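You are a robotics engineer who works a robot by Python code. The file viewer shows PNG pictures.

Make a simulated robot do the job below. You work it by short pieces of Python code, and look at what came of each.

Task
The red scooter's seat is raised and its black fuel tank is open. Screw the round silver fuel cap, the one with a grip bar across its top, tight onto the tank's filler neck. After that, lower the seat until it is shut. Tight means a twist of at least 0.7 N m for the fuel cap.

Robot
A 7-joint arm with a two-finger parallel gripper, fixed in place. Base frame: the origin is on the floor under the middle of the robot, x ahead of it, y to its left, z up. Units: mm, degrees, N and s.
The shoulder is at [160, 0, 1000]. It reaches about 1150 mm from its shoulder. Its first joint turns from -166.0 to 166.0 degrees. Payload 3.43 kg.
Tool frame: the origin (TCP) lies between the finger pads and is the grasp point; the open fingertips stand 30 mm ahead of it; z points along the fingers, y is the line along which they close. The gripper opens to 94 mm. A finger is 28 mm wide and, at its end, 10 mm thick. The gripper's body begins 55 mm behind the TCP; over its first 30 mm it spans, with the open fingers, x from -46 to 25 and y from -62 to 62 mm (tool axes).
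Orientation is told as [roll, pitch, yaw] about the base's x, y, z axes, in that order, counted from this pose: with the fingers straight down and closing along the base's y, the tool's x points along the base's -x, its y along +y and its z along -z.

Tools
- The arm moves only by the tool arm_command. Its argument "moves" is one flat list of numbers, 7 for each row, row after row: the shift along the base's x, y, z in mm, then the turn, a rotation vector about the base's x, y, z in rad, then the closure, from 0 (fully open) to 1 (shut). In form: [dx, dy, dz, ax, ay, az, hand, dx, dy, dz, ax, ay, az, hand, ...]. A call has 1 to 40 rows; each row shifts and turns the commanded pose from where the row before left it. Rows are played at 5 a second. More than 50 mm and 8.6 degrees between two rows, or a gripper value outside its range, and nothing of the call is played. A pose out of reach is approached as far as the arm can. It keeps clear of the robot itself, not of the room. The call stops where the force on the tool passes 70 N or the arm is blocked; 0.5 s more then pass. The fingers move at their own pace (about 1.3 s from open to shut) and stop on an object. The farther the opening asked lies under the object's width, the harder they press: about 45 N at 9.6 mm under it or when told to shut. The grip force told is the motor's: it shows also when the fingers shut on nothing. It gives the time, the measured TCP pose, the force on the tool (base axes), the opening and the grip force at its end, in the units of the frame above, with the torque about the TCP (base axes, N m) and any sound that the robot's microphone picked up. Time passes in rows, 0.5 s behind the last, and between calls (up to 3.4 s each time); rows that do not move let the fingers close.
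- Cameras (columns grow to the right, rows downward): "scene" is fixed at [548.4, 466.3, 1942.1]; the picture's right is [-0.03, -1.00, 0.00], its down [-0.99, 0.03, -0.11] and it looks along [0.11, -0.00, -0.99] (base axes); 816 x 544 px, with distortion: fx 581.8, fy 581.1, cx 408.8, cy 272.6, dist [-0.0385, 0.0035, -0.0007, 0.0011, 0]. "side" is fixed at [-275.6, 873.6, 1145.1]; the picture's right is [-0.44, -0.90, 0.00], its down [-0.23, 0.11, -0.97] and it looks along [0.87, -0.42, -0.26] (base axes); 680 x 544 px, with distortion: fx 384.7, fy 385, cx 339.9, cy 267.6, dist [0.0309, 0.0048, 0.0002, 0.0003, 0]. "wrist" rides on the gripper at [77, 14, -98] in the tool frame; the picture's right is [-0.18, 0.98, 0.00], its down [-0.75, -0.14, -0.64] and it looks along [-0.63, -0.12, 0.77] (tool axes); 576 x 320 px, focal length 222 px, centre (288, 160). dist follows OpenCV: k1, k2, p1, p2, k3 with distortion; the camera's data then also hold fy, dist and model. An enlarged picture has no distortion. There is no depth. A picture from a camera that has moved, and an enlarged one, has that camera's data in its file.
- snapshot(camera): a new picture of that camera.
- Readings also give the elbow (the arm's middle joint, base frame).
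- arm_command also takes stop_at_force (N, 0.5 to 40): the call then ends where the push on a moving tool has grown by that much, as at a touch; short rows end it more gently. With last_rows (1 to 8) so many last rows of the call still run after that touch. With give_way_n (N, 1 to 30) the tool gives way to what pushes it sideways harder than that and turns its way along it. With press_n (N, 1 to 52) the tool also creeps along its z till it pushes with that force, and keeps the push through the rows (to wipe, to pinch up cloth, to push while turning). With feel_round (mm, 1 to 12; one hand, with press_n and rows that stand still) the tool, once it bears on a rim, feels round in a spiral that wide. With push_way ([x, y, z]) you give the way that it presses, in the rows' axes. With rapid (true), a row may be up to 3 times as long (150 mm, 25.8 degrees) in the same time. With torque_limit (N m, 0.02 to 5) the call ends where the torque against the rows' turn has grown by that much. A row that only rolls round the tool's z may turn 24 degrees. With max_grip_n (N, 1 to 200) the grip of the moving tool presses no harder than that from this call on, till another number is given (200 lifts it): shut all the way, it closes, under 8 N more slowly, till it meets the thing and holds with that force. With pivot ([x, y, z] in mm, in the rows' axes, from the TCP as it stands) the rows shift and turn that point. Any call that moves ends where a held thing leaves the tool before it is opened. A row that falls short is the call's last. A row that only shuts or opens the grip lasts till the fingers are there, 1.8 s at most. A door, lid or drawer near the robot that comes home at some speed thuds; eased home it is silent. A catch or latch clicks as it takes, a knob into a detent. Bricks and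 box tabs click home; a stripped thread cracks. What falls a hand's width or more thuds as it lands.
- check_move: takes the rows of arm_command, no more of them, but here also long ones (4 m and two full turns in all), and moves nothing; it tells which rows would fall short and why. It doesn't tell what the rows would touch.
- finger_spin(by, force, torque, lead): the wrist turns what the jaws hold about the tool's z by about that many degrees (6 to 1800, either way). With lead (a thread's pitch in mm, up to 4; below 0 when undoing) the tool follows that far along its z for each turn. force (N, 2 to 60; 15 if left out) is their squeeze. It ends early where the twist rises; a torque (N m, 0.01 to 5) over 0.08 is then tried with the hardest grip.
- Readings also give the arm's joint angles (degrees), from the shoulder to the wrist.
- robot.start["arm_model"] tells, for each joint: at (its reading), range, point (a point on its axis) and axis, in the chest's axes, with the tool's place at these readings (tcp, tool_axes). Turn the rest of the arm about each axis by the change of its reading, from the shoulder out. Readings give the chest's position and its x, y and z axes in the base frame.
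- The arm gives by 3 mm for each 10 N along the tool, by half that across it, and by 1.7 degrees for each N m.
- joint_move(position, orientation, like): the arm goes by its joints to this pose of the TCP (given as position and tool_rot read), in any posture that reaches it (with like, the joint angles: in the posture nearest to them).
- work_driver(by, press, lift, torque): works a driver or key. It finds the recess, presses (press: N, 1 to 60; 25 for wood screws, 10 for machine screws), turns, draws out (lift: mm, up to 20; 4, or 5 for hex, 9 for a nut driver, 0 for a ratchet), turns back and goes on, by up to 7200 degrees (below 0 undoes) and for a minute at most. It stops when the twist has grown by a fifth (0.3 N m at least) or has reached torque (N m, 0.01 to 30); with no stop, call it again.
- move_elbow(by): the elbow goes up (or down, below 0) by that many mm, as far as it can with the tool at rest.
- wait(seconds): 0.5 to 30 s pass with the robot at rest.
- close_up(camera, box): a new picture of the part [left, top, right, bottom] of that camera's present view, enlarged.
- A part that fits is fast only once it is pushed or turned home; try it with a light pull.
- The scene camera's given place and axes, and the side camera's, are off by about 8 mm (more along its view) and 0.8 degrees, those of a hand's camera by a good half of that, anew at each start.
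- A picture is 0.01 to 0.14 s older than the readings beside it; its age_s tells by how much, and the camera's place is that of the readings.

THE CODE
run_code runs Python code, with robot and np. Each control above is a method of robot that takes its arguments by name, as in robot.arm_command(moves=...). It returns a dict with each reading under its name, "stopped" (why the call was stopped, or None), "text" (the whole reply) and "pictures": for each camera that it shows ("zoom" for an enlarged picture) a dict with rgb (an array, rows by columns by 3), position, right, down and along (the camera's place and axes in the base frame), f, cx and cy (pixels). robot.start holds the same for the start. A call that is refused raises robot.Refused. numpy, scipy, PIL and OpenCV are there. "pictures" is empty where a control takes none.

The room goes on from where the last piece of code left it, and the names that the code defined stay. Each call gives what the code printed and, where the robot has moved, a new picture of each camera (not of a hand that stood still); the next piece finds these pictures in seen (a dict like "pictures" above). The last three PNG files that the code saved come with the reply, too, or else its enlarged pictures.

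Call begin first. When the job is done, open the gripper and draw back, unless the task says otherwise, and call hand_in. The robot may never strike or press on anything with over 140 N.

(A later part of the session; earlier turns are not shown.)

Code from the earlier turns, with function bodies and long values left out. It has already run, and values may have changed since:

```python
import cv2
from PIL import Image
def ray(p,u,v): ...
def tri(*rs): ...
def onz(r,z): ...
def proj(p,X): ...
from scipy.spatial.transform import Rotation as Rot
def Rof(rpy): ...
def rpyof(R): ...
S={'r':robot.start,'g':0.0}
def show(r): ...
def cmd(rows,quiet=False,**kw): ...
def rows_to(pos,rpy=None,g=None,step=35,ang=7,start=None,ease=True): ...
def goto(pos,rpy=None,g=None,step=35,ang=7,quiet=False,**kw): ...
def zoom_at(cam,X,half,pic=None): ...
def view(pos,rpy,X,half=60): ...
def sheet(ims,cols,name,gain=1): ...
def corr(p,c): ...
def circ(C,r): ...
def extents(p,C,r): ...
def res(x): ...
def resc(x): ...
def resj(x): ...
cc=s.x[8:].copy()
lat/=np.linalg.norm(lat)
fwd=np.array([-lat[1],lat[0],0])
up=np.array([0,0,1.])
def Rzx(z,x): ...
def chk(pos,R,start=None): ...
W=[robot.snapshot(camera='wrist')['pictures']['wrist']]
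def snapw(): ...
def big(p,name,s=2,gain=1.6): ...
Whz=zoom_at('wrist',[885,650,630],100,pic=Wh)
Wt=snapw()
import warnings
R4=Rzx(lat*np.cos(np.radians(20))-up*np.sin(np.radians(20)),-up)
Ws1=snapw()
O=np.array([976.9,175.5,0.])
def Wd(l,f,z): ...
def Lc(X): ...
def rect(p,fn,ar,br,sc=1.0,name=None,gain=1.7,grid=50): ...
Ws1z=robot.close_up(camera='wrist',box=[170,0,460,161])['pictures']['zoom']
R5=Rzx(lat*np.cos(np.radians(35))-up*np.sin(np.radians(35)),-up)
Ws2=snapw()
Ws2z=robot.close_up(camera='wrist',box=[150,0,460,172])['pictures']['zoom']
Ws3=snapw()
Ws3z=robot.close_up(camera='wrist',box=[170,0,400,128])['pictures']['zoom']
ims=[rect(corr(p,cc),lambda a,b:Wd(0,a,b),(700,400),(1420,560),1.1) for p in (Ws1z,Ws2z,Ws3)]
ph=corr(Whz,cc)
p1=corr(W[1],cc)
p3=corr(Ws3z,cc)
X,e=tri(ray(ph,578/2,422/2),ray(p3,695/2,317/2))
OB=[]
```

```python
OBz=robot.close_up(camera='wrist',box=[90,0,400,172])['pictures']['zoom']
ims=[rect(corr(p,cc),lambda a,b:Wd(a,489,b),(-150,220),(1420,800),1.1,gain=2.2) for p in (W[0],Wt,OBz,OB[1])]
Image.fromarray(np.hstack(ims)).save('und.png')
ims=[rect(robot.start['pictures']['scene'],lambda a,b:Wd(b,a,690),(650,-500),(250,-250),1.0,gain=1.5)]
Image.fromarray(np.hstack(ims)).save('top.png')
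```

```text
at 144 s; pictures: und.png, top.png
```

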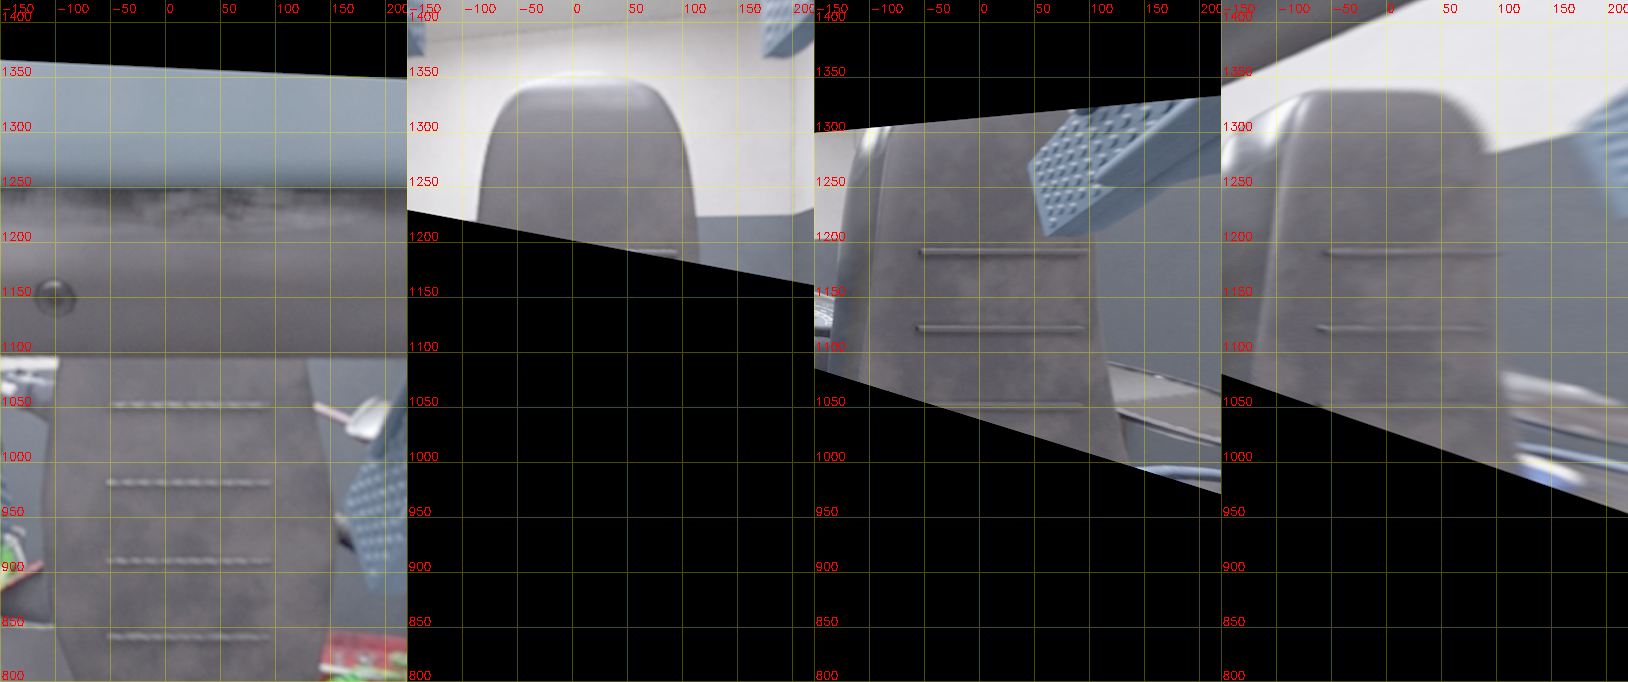

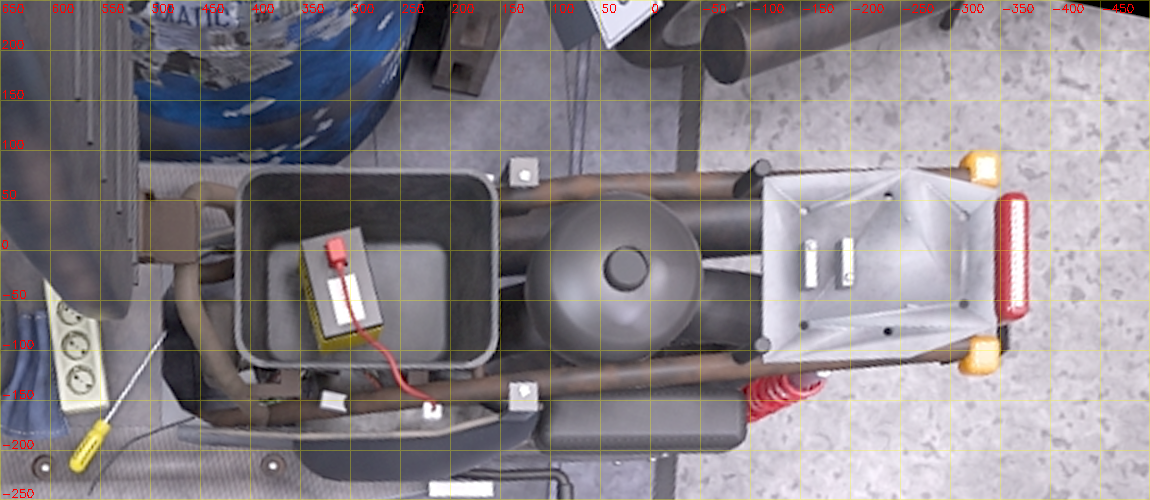

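```python
ims=[]
for az,p in zip((20,40,60),OB):
    d=lat*np.cos(np.radians(az))+fwd*np.sin(np.radians(az));n=np.cross(up,d)
    ims.append(rect(corr(p,cc),lambda a,b:Wd(-70,540,b)+a*n,(100,-100),(1380,1080),2.0,gain=1.8,grid=20))
    print(Lc(corr(p,cc)['position']))
ims.append(rect(corr(Ws1z,cc),lambda a,b:Wd(-40,a,b),(640,440),(1380,1080),2.0,gain=1.8,grid=20))
Image.fromarray(np.hstack(ims)).save('sil.png')
```

```text
[-452.52  426.44 1170.25]
[-394.05  315.21 1170.86]
[-295.22  227.89 1169.75]
at 144 s; pictures: sil.png
```

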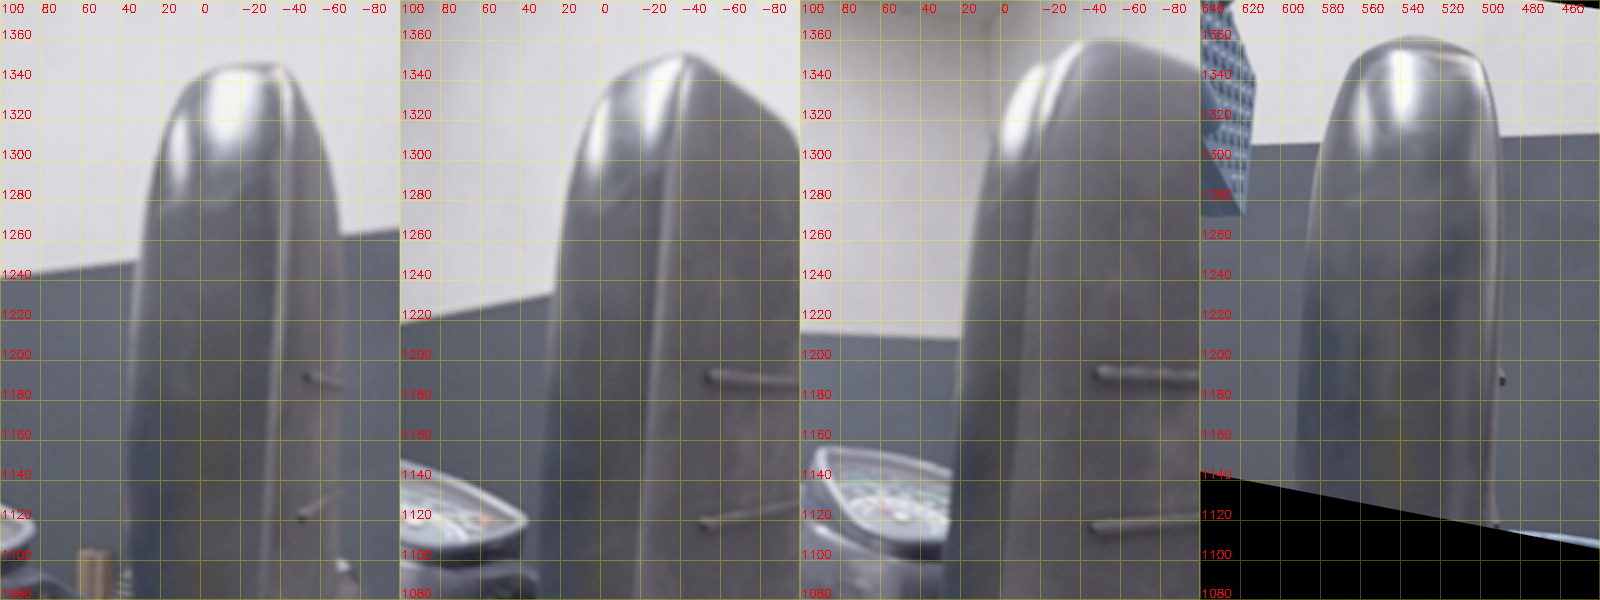

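```python
Rg=Rzx(lat,-up)
H=Wd(0,507.5,649)
def arcpose(P,R,deg):
    Q=Rot.from_rotvec(lat*np.radians(deg)).as_matrix();return H+Q@(P-H),Q@R
Pg=Wd(-92,537,1158)
pre=Wd(-190,537,1158)
rows=[];p=np.array(S['r']['position']);Rc=Rof(S['r']['tool_rot'])
way=[(Wd(-260,480,1170),Rg),(pre,Rg),(Pg,Rg)]+[arcpose(Pg,Rg,a) for a in range(10,91,10)]
way.append((way[-1][0]-lat*80,way[-1][1]))
for P,R in way:
    rows+=list(P-p)+list(Rot.from_matrix(R@Rc.T).as_rotvec())+[0];p,Rc=P,R
print(robot.check_move(moves=[float(a) for a in rows])['text'])
r=goto(Wd(-260,480,1170),rpyof(Rg))
r=goto(pre,rpyof(Rg),step=20)
print(Lc(r['position']))
Zc=robot.close_up(camera='scene',box=[130,80,400,260])['pictures']['zoom']
Zw=robot.close_up(camera='wrist',box=[140,0,440,167])['pictures']['zoom']
```

```text
every row is in reach
{'t': 147.0, 'position': [630.4, 597.1, 1170.4], 'tool_rot': [-33.5, -89.8, 44.2], 'wrist_force': [0.0, 0.6, -0.2], 'moment': [0.01, 0.0, -0.01], 'finger_gap': 94.1, 'finger_force': 0.1, 'joint angles': [-15.4, 51.6, 76.1, 104.9, 38.8, -97.6, -69.9], 'elbow': [535.5, 146.8, 1298.7], 'stopped': None}
  > joints allow a turn about the tool's z of: [320.0, -120.0]
{'t': 148.9, 'position': [687.6, 664.1, 1159.1], 'tool_rot': [-27.3, -89.6, 38.7], 'wrist_force': [0.1, -0.2, 0.1], 'moment': [0.04, 0.0, -0.01], 'finger_gap': 94.1, 'finger_force': 0.0, 'joint angles': [-21.7, 57.1, 71.6, 90.8, 34.6, -90.8, -74.3], 'elbow': [541.0, 191.9, 1259.0], 'stopped': None}
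  > joints allow a turn about the tool's z of: [310.0, -110.0]
[-189.54  535.26 1159.1 ]
at 149 s; pictures: scene, wrist, side, 192_zoom.png, 193_zoom.png
```

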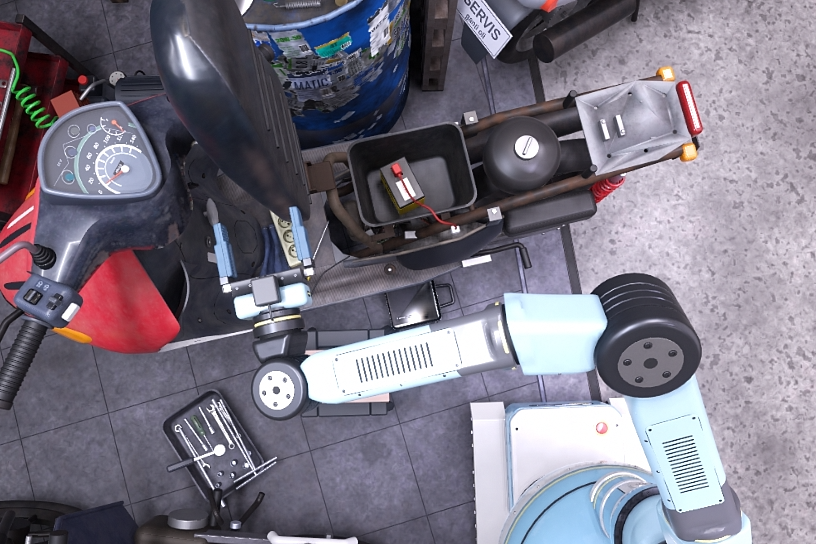

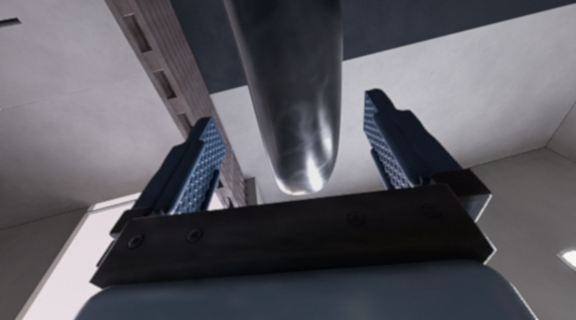

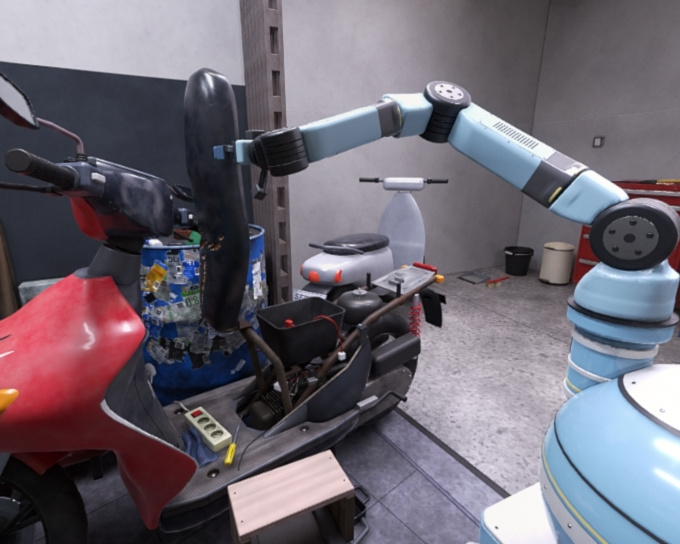

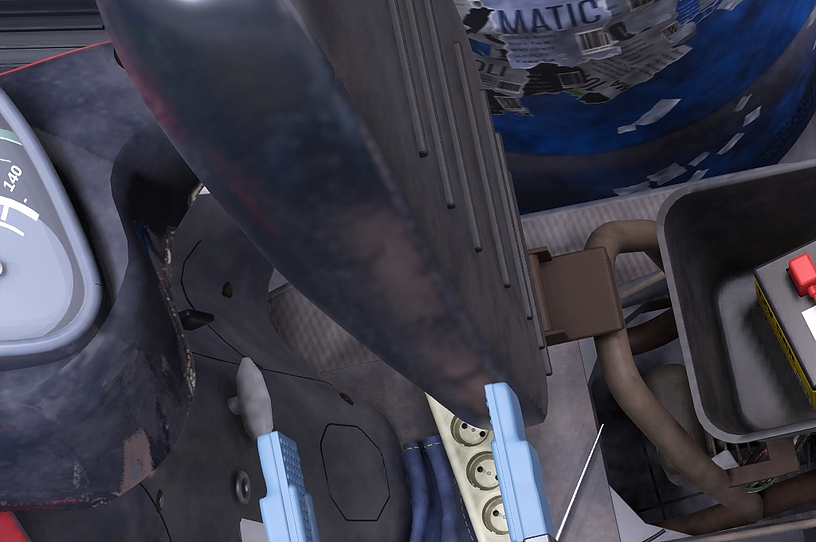

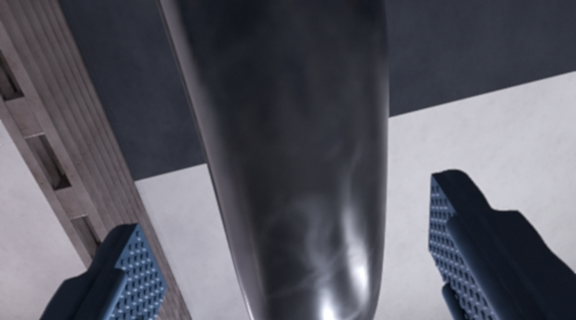

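```python
r=goto(Wd(-135,537,1158),rpyof(Rg),step=15,quiet=True);print(Lc(r['position']),r['wrist_force'])
d=Wd(-92,537,1158)-r['position']
r=cmd([list(d/16)+[0,0,0,0]]*16,stop_at_force=3);print(Lc(r['position']))
Zc=robot.close_up(camera='scene',box=[150,90,330,210])['pictures']['zoom']
Zw=robot.close_up(camera='wrist',box=[160,40,420,185])['pictures']['zoom'];big(Zw,'w.png');big(Zc,'c.png',1)
```

```text
[-137.73  538.01 1157.5 ] [0.1, 1.6, 0.8]
{'t': 154.1, 'position': [782.4, 684.9, 1158.6], 'tool_rot': [140.0, -89.5, -128.9], 'wrist_force': [0.2, 0.9, 0.4], 'moment': [0.03, -0.01, 0.0], 'finger_gap': 94.1, 'finger_force': 0.0, 'joint angles': [-22.6, 61.2, 68.7, 77.6, 31.0, -80.3, -77.5], 'elbow': [554.2, 206.2, 1227.6], 'stopped': None}
  > joints allow a turn about the tool's z of: [300.0, -110.0]
[ -92.51  537.36 1158.6 ]
at 154 s; pictures: scene, wrist, side, w.png, c.png
```

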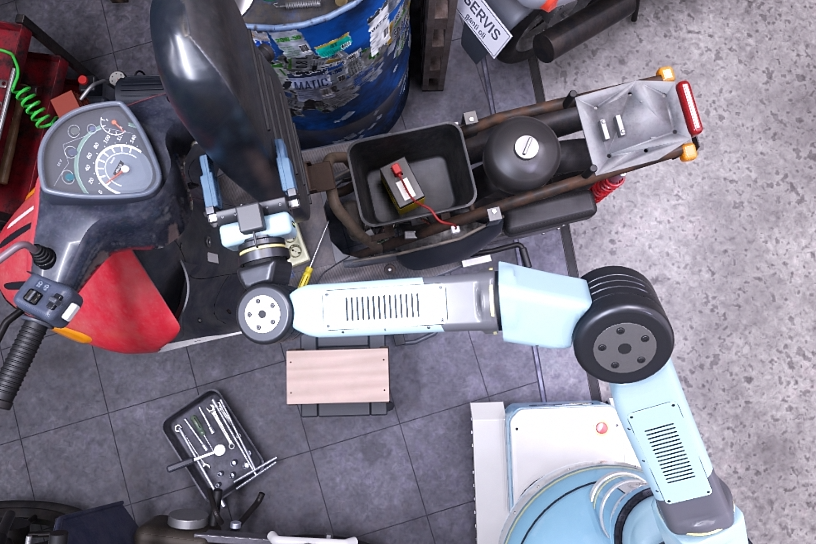

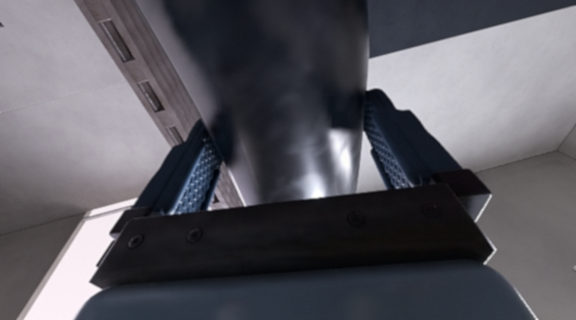

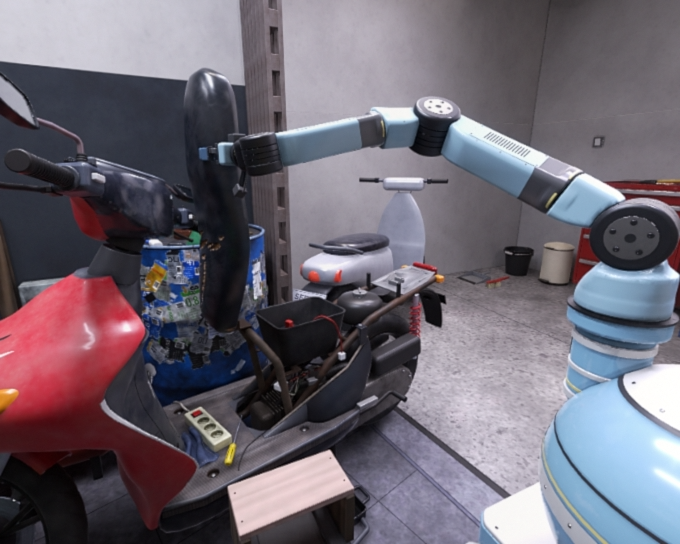

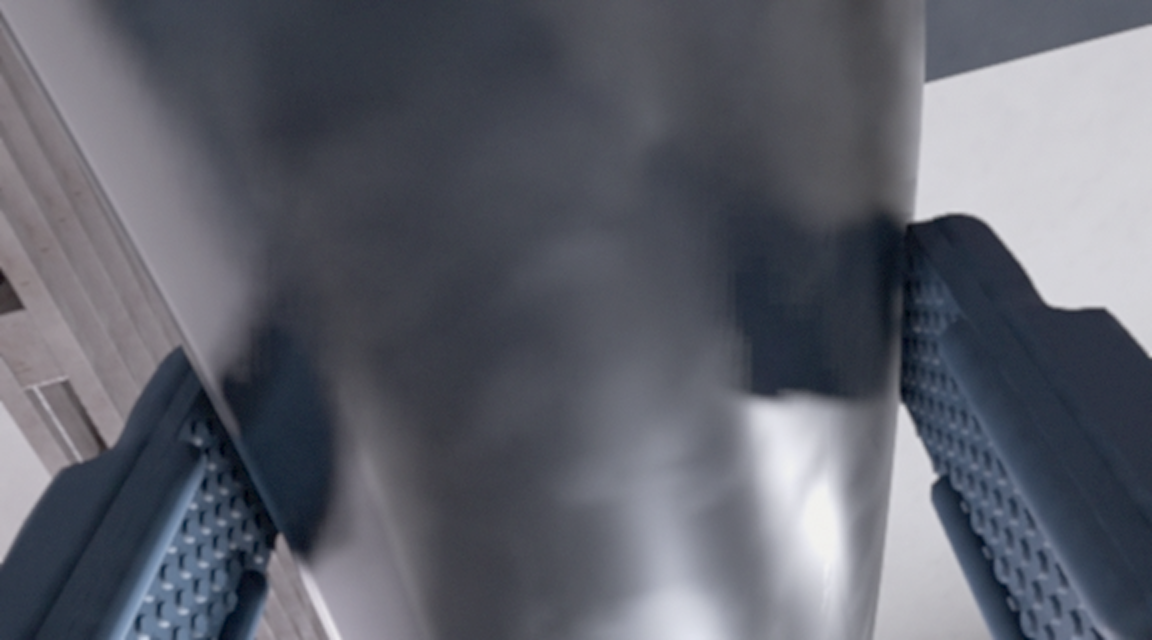

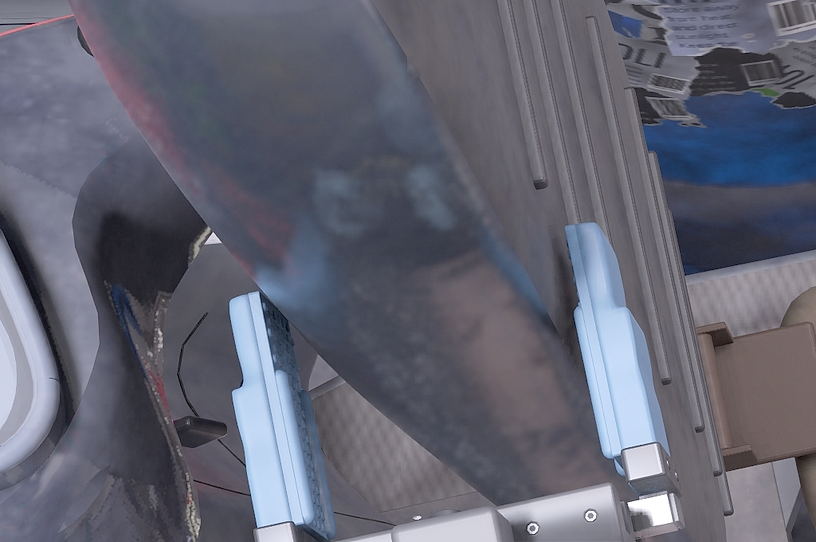

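```python
r=cmd([list(lat*1.0)+[0,0,0,0]]*5,stop_at_force=3,quiet=True);print(Lc(r['position']),r['wrist_force'])
Pg=Wd(-87,537,1158)
A={'a':0.0}
def arc(to,step=1.5,**kw):
    a0=A['a'];n=int(np.ceil(abs(to-a0)/step));w=np.r_[0.4,np.ones(max(n-1,1)),0.6];an=a0+(to-a0)*np.cumsum(w)/w.sum()
    p,Rc=arcpose(Pg,Rg,a0);rows=[]
    for a in an:
        P,R=arcpose(Pg,Rg,a);rows.append(list(P-p)+list(Rot.from_matrix(R@Rc.T).as_rotvec())+[0]);p,Rc=P,R
    rows+=[[0]*7]*2
    r=cmd(rows,quiet=True,**kw)
    L=Lc(r['position']);v=L[1:]-[507.5,649];ang=np.degrees(np.arctan2(-v[0],v[1])-np.arctan2(-29.5,509))
    A['a']=ang if r['stopped'] else to
    Q=Rot.from_rotvec(lat*np.radians(ang)).as_matrix();F=np.array(r['wrist_force'])
    print('ang %.1f r %.1f'%(ang,np.linalg.norm(v)),L,'F(lat,opening,radial)',np.array([F@lat,F@(Q@fwd),F@(Q@up)]),r['moment'],r['finger_gap'],r['joint angles'],[l for l in r['text'].split('\n') if any(k in l for k in ('sound','hear','click','thud','microph'))])
    return r
for a in (2,5,9,14): 
    r=arc(a,step=1,stop_at_force=20)
    if r['stopped']: break
Zw=robot.close_up(camera='wrist',box=[160,40,420,185])['pictures']['zoom']
```

```text
{'t': 155.8, 'position': [786.4, 686.5, 1158.5], 'tool_rot': [141.8, -89.6, -130.6], 'wrist_force': [0.4, -0.6, 0.4], 'moment': [-0.04, 0.02, -0.03], 'finger_gap': 94.1, 'finger_force': 0.1, 'joint angles': [-22.7, 61.2, 68.5, 77.1, 31.0, -79.8, -77.6], 'elbow': [552.6, 209.9, 1227.7], 'stopped': "stopped in row 5: the force on the tool changed by as much as was asked; the commanded pose now lies on the row's line, as far along as the tool got"}
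  > joints allow a turn about the tool's z of: [300.0, -110.0]
  > stopped in row 5: the force on the tool changed by as much as was asked; the commanded pose now lies on the row's line, as far along as the tool got
[ -88.27  538.16 1158.5 ] [0.4, -0.6, 0.4]
ang 2.0 r 510.5 [ -87.78  519.42 1159.4 ] F(lat,opening,radial) [-0.12  0.44  0.28] [-0.03, -0.07, 0.05] 94.1 [-20.3, 60.3, 69.1, 79.9, 31.2, -79.8, -75.1] []
ang 4.9 r 508.6 [ -87.51  493.37 1157.4 ] F(lat,opening,radial) [-0.67 -0.27  0.12] [-0.01, -0.03, -0.01] 94.1 [-17.0, 60.0, 70.6, 83.5, 30.3, -80.8, -71.5] []
ang 9.0 r 509.2 [ -87.86  456.85 1155.7 ] F(lat,opening,radial) [-0.11 -1.97  1.12] [-0.04, -0.02, -0.03] 94.1 [-12.6, 59.1, 71.7, 88.1, 29.6, -81.1, -65.8] []
ang 14.0 r 509.0 [ -87.86  412.83 1149.1 ] F(lat,opening,radial) [-0.93 -2.    0.91] [0.01, 0.02, -0.14] 94.1 [-6.8, 59.4, 74.5, 93.6, 28.0, -81.7, -60.2] []
at 163 s; pictures: scene, wrist, side, 205_zoom.png
```

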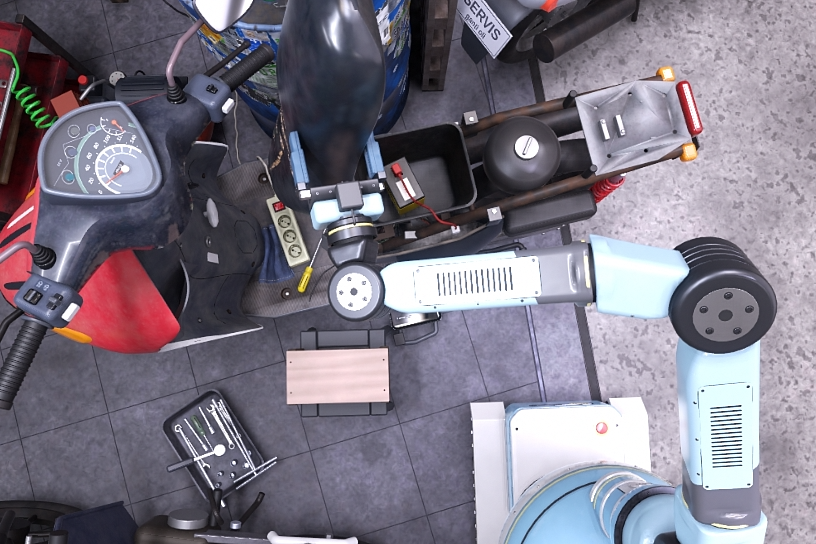

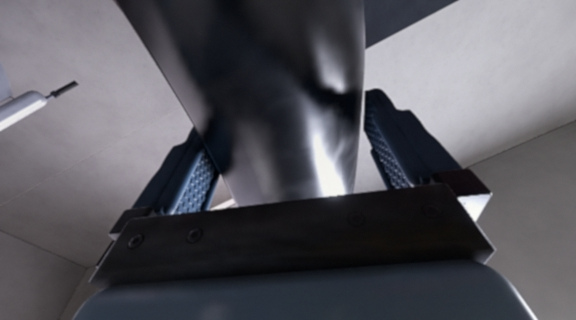

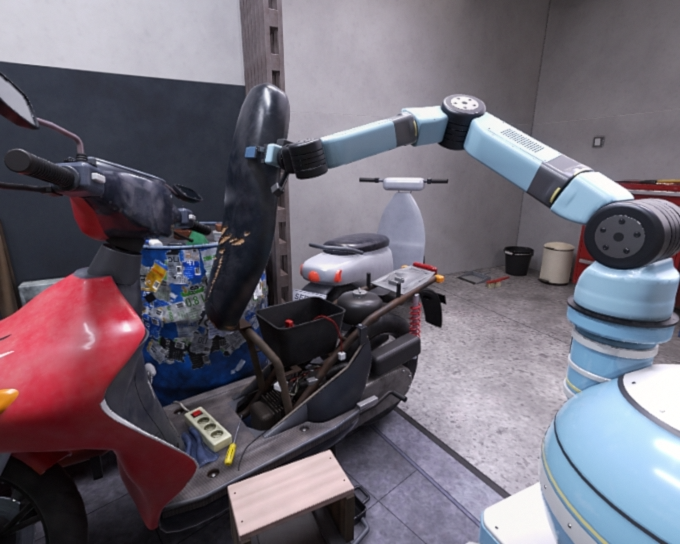

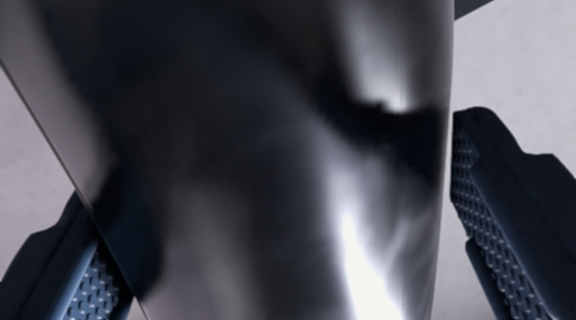

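```python
for a in (28,42,56,68):
    r=arc(a,step=1.5)
    if r['stopped'] or np.linalg.norm(r['wrist_force'])>30: break
Zw=robot.close_up(camera='wrist',box=[160,40,420,185])['pictures']['zoom']
Zs=robot.close_up(camera='side',box=[220,190,440,366])['pictures']['zoom']
```

```text
ang 28.5 r 509.3 [ -87.95  291.15 1110.1 ] F(lat,opening,radial) [-2.3  -5.54  0.16] [0.06, 0.05, -0.2] 94.1 [8.2, 62.3, 79.0, 106.5, 21.7, -81.6, -44.1] []
ang 42.4 r 509.5 [ -87.7   186.23 1044.5 ] F(lat,opening,radial) [-1.55 -9.44 -2.48] [0.18, 0.27, -0.26] 94.1 [20.1, 69.7, 80.0, 114.9, 12.1, -80.5, -30.2] []
ang 56.6 r 508.5 [-87.06  99.88 953.  ] F(lat,opening,radial) [ -2.02 -12.59  -0.35] [0.01, 0.27, -0.27] 94.1 [29.4, 80.6, 77.6, 118.6, -0.3, -77.9, -18.2] []
ang 68.7 r 508.7 [-88.14  45.16 861.2 ] F(lat,opening,radial) [ -0.19 -13.98   2.27] [-0.07, 0.26, -0.07] 94.2 [35.2, 90.8, 73.5, 117.8, -12.3, -73.8, -7.2] []
at 174 s; pictures: scene, wrist, side, 211_zoom.png, 212_zoom.png
```

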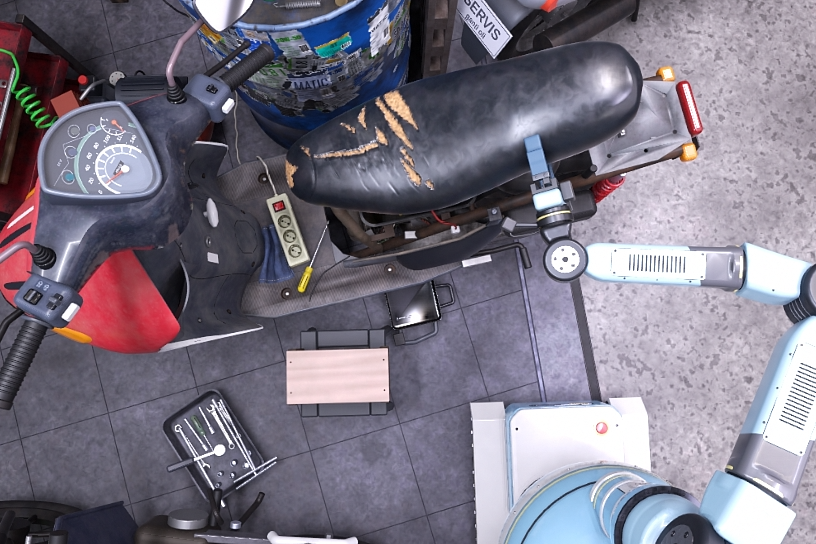

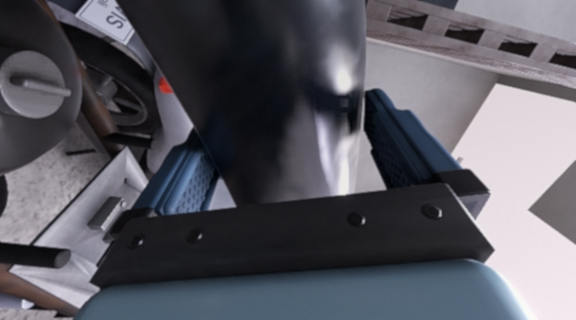

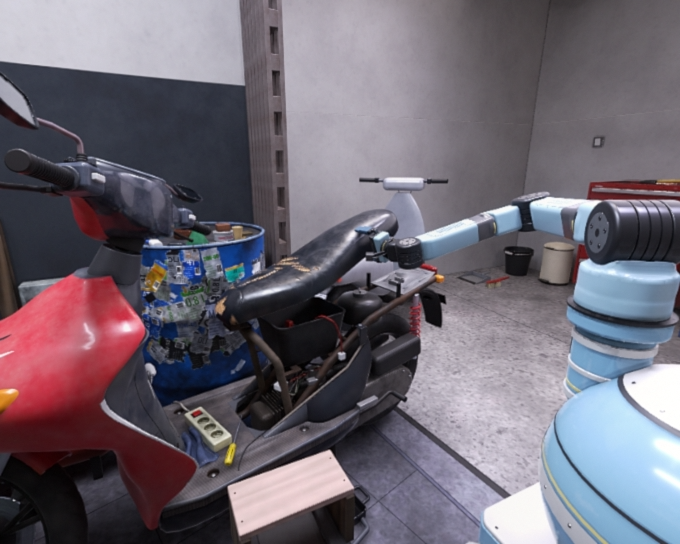

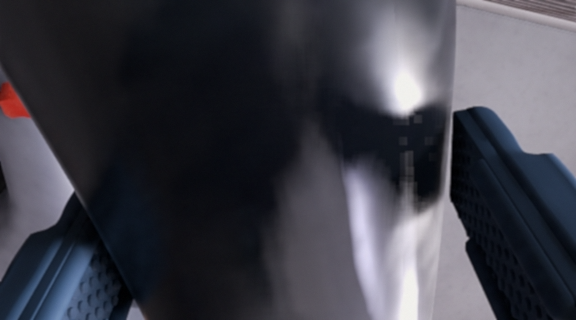

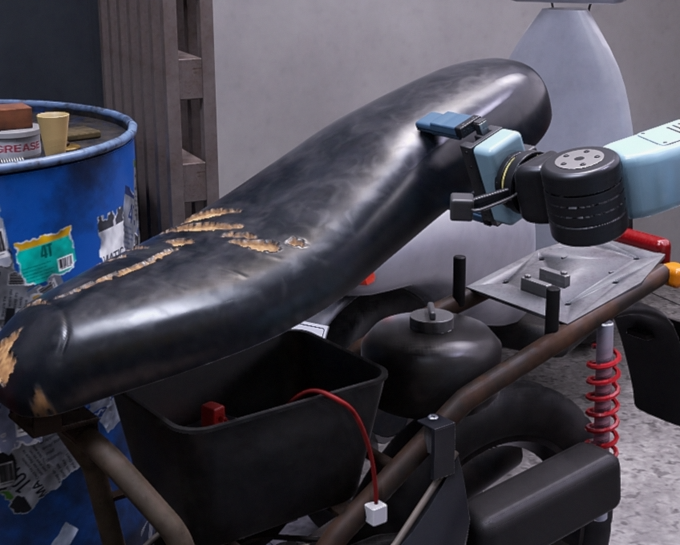

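```python
r=arc(78,step=1.2)
for a in np.arange(80,92,1.0):
    r=arc(a,step=0.4)
    if r['stopped'] or r['wrist_force'][2]>-3: break
print(r['text'])
Zw=robot.close_up(camera='wrist',box=[60,0,420,200])['pictures']['zoom'];big(Zw,'w.png')
Zs=robot.close_up(camera='side',box=[220,210,440,386])['pictures']['zoom'];big(Zs,'s.png',1)
```

```text
ang 78.6 r 509.0 [-87.52  15.18 778.1 ] F(lat,opening,radial) [  0.36 -15.3    4.06] [-0.1, 0.28, -0.06] 94.2 [38.8, 99.6, 69.8, 114.3, -22.3, -69.4, 3.0] []
ang 80.5 r 511.5 [-88.46   8.84 762.9 ] F(lat,opening,radial) [  0.52 -16.09   0.39] [-0.03, 0.22, -0.03] 94.2 [39.7, 101.8, 69.5, 113.3, -24.4, -68.0, 4.6] []
ang 81.6 r 509.4 [-88.28   8.71 752.2 ] F(lat,opening,radial) [ -0.83 -15.92   2.44] [-0.03, 0.31, -0.1] 94.2 [39.8, 102.6, 69.1, 112.8, -25.2, -67.7, 5.5] []
ang 82.5 r 510.4 [-88.8    6.06 744.4 ] F(lat,opening,radial) [  0.16 -15.9   -0.3 ] [0.0, 0.25, -0.03] 94.2 [40.1, 103.4, 68.8, 112.3, -26.3, -67.3, 6.7] []
ang 83.4 r 510.7 [-87.99   4.47 737.1 ] F(lat,opening,radial) [ -1.42 -15.57   2.32] [-0.07, 0.29, 0.01] 94.2 [39.1, 101.6, 66.5, 111.7, -26.7, -68.4, 11.0] []
ang 84.3 r 510.3 [-88.26   3.61 729.4 ] F(lat,opening,radial) [ -1.   -10.76   5.07] [-0.19, 0.2, -0.11] 94.1 [39.3, 102.4, 66.2, 111.1, -27.6, -68.1, 12.0] []
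ang 84.6 r 508.6 [-88.03   4.78 726.3 ] F(lat,opening,radial) [ 0.15  6.84 -1.16] [-0.09, -0.24, 0.06] 94.1 [39.4, 103.1, 65.9, 110.5, -29.6, -67.4, 13.5] []
t: 184.4
position: [889.6, 163.2, 726.3]
tool_rot: [90.5, -5.1, -79.0]
wrist_force: [-0.2, 1.8, 6.7]
mean force: [-0.94, 1.87, 6.62]
moment: [-0.09, -0.24, 0.06]
finger_gap: 94.1
finger_force: 0.4
joint angles: [39.4, 103.1, 65.9, 110.5, -29.6, -67.4, 13.5]
elbow: [556.3, -277.3, 867.6]
joints allow a turn about the tool's z of: [170.0, -340.0]
chest position: [160.8, 0.3, 998.4]
chest axes: [[1.0, 0.0, -0.0004], [0.0, 1.0, 0.0], [0.0004, 0.0, 1.0]]
at 184 s; pictures: scene, wrist, side, w.png, s.png
```

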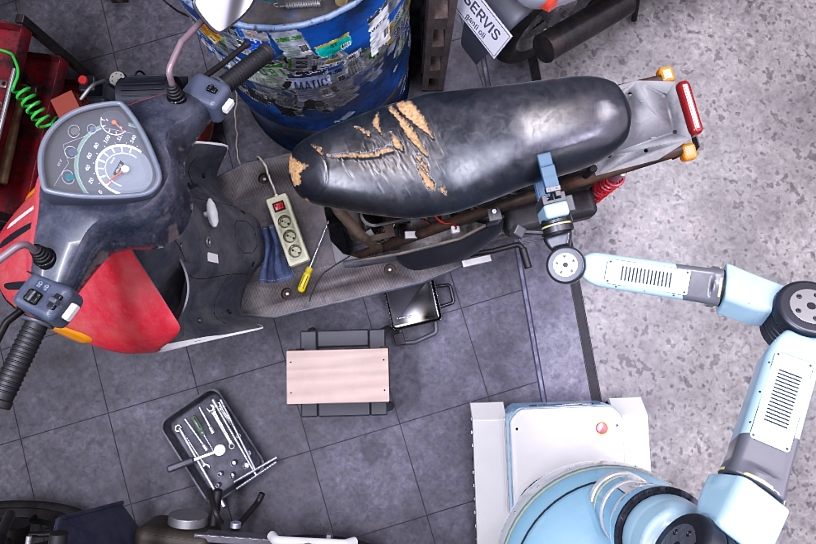

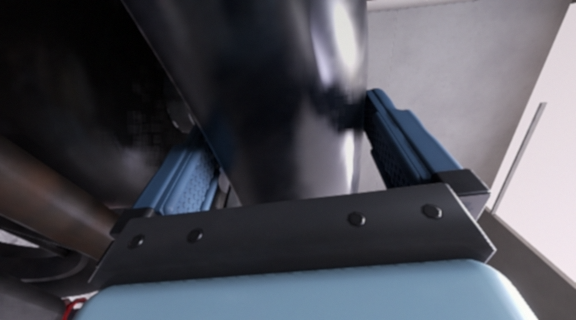

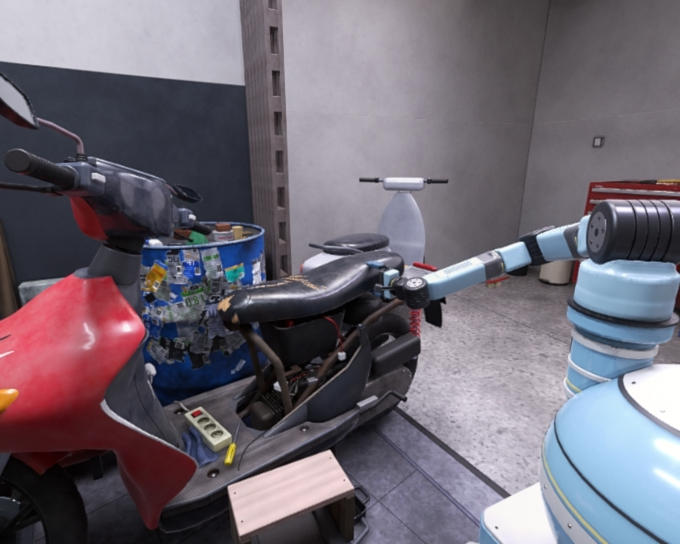

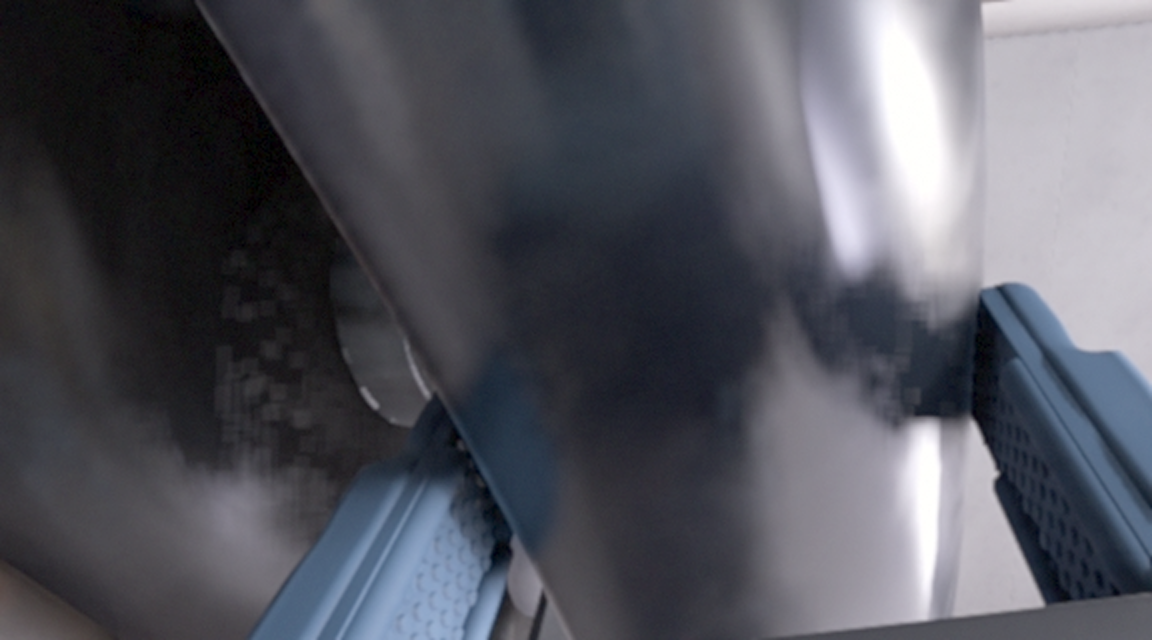

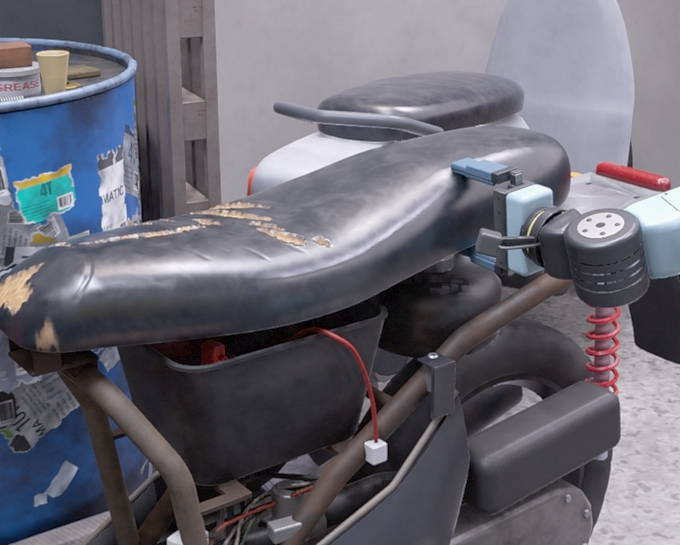

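```python
r=cmd([list(-lat*1.5+up*1.0)+[0,0,0,0]]*2+[[0]*7]*2)
r=cmd([list(-lat*2.5)+[0,0,0,0]]*4+[[0]*7]*2,stop_at_force=8)
if not r['stopped']:
    r=cmd([list(-lat*5)+[0,0,0,0]]*8+[list(-lat*12)+[0,0,0,0]]*5+[[0]*7]*2)
print(Lc(r['position']))
Zw=snapw();big(Zw,'w.png',2,2.0)
Zs=robot.close_up(camera='side',box=[330,250,430,330])['pictures']['zoom'];big(Zs,'s.png',1)
```

```text
{'t': 185.3, 'position': [886.4, 160.1, 724.9], 'tool_rot': [90.1, -5.1, -79.0], 'wrist_force': [-0.2, 0.7, 3.4], 'moment': [-0.08, -0.14, 0.0], 'finger_gap': 94.1, 'finger_force': 0.0, 'joint angles': [39.7, 103.0, 65.8, 111.0, -29.1, -67.5, 13.4], 'elbow': [554.3, -277.7, 872.3], 'stopped': None}
  > mean force: [0.58, 0.49, 4.24]
  > joints allow a turn about the tool's z of: [170.0, -340.0]
{'t': 186.7, 'position': [876.3, 160.0, 722.9], 'tool_rot': [89.8, -5.0, -78.9], 'wrist_force': [0.0, 0.0, 1.1], 'moment': [-0.01, 0.0, 0.0], 'finger_gap': 94.1, 'finger_force': 0.0, 'joint angles': [40.3, 103.1, 65.3, 112.5, -29.2, -68.5, 13.1], 'elbow': [552.1, -284.9, 873.4], 'stopped': None}
  > mean force: [-0.51, 0.15, -0.4]
  > joints allow a turn about the tool's z of: [170.0, -340.0]
{'t': 189.8, 'position': [776.8, 139.3, 724.6], 'tool_rot': [89.8, -5.0, -78.9], 'wrist_force': [0.2, -0.2, -0.1], 'moment': [-0.04, 0.02, 0.0], 'finger_gap': 94.1, 'finger_force': 0.1, 'joint angles': [44.5, 101.3, 58.3, 125.6, -32.5, -78.5, 13.1], 'elbow': [529.1, -313.4, 881.4], 'stopped': None}
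  > mean force: [-0.2, -0.09, -0.17]
  > joints allow a turn about the tool's z of: [170.0, -340.0]
[-203.32    3.11  724.6 ]
at 190 s; pictures: scene, wrist, side, w.png, s.png
```

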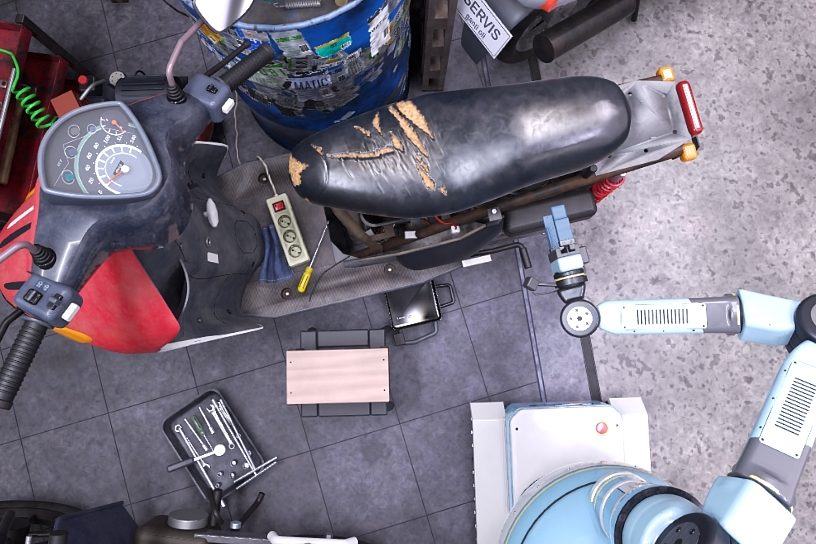

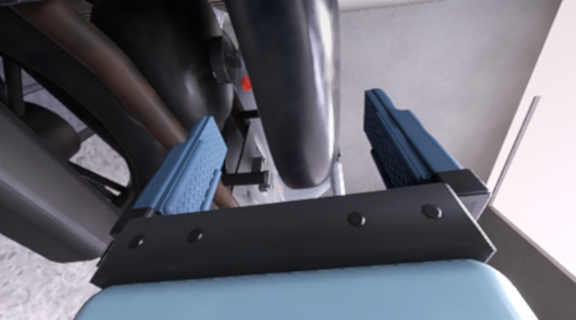

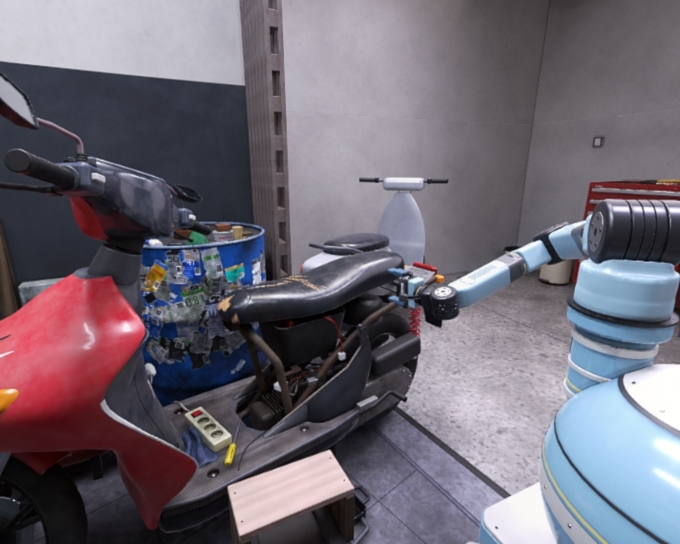

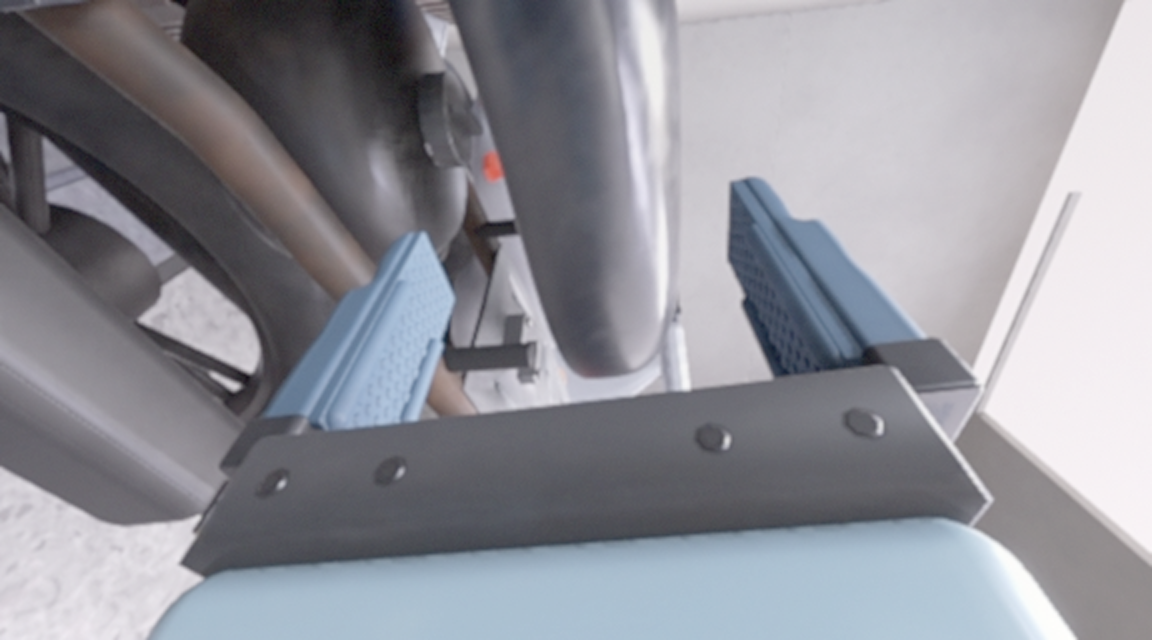

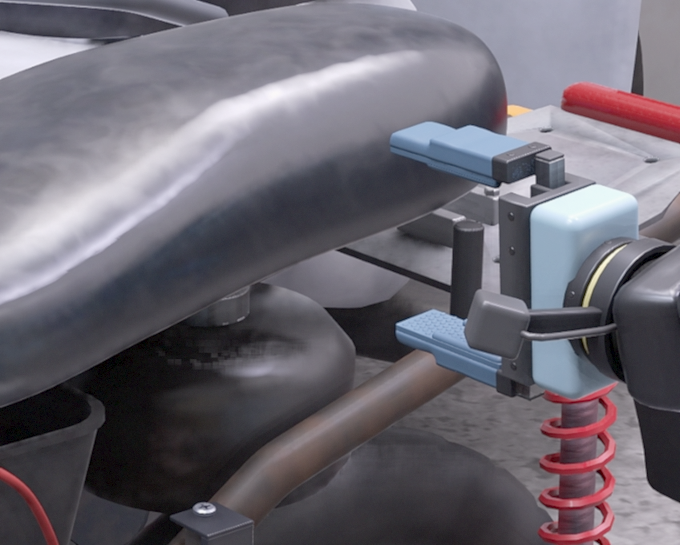

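```python
Rn=Rof(r['tool_rot'])
r=goto(Wd(-235,-40,677),None,step=15)
Wl=snapw();print(Lc(corr(Wl,cc)['position']))
Wlz=robot.close_up(camera='wrist',box=[160,0,420,145])['pictures']['zoom']
rect(corr(Wlz,cc),lambda a,b:Wd(0,a,b),(80,-260),(800,600),3.5,name='lv.png',gain=2.0,grid=20)
Zs=robot.close_up(camera='side',box=[210,250,420,370])['pictures']['zoom'];big(Zs,'s.png',1)
big(Wl,'w.png',2,2.0)
```

```text
{'t': 191.5, 'position': [755.5, 91.1, 676.1], 'tool_rot': [89.8, -5.0, -78.9], 'wrist_force': [-0.2, 0.0, 0.6], 'moment': [-0.02, 0.0, -0.01], 'finger_gap': 94.1, 'finger_force': 0.1, 'joint angles': [49.8, 102.6, 51.4, 125.1, -40.1, -76.6, 17.5], 'elbow': [495.9, -346.2, 867.0], 'stopped': None}
  > joints allow a turn about the tool's z of: [170.0, -340.0]
[-332.96   34.9   684.3 ]
at 192 s; pictures: scene, wrist, side, lv.png, s.png, w.png
```

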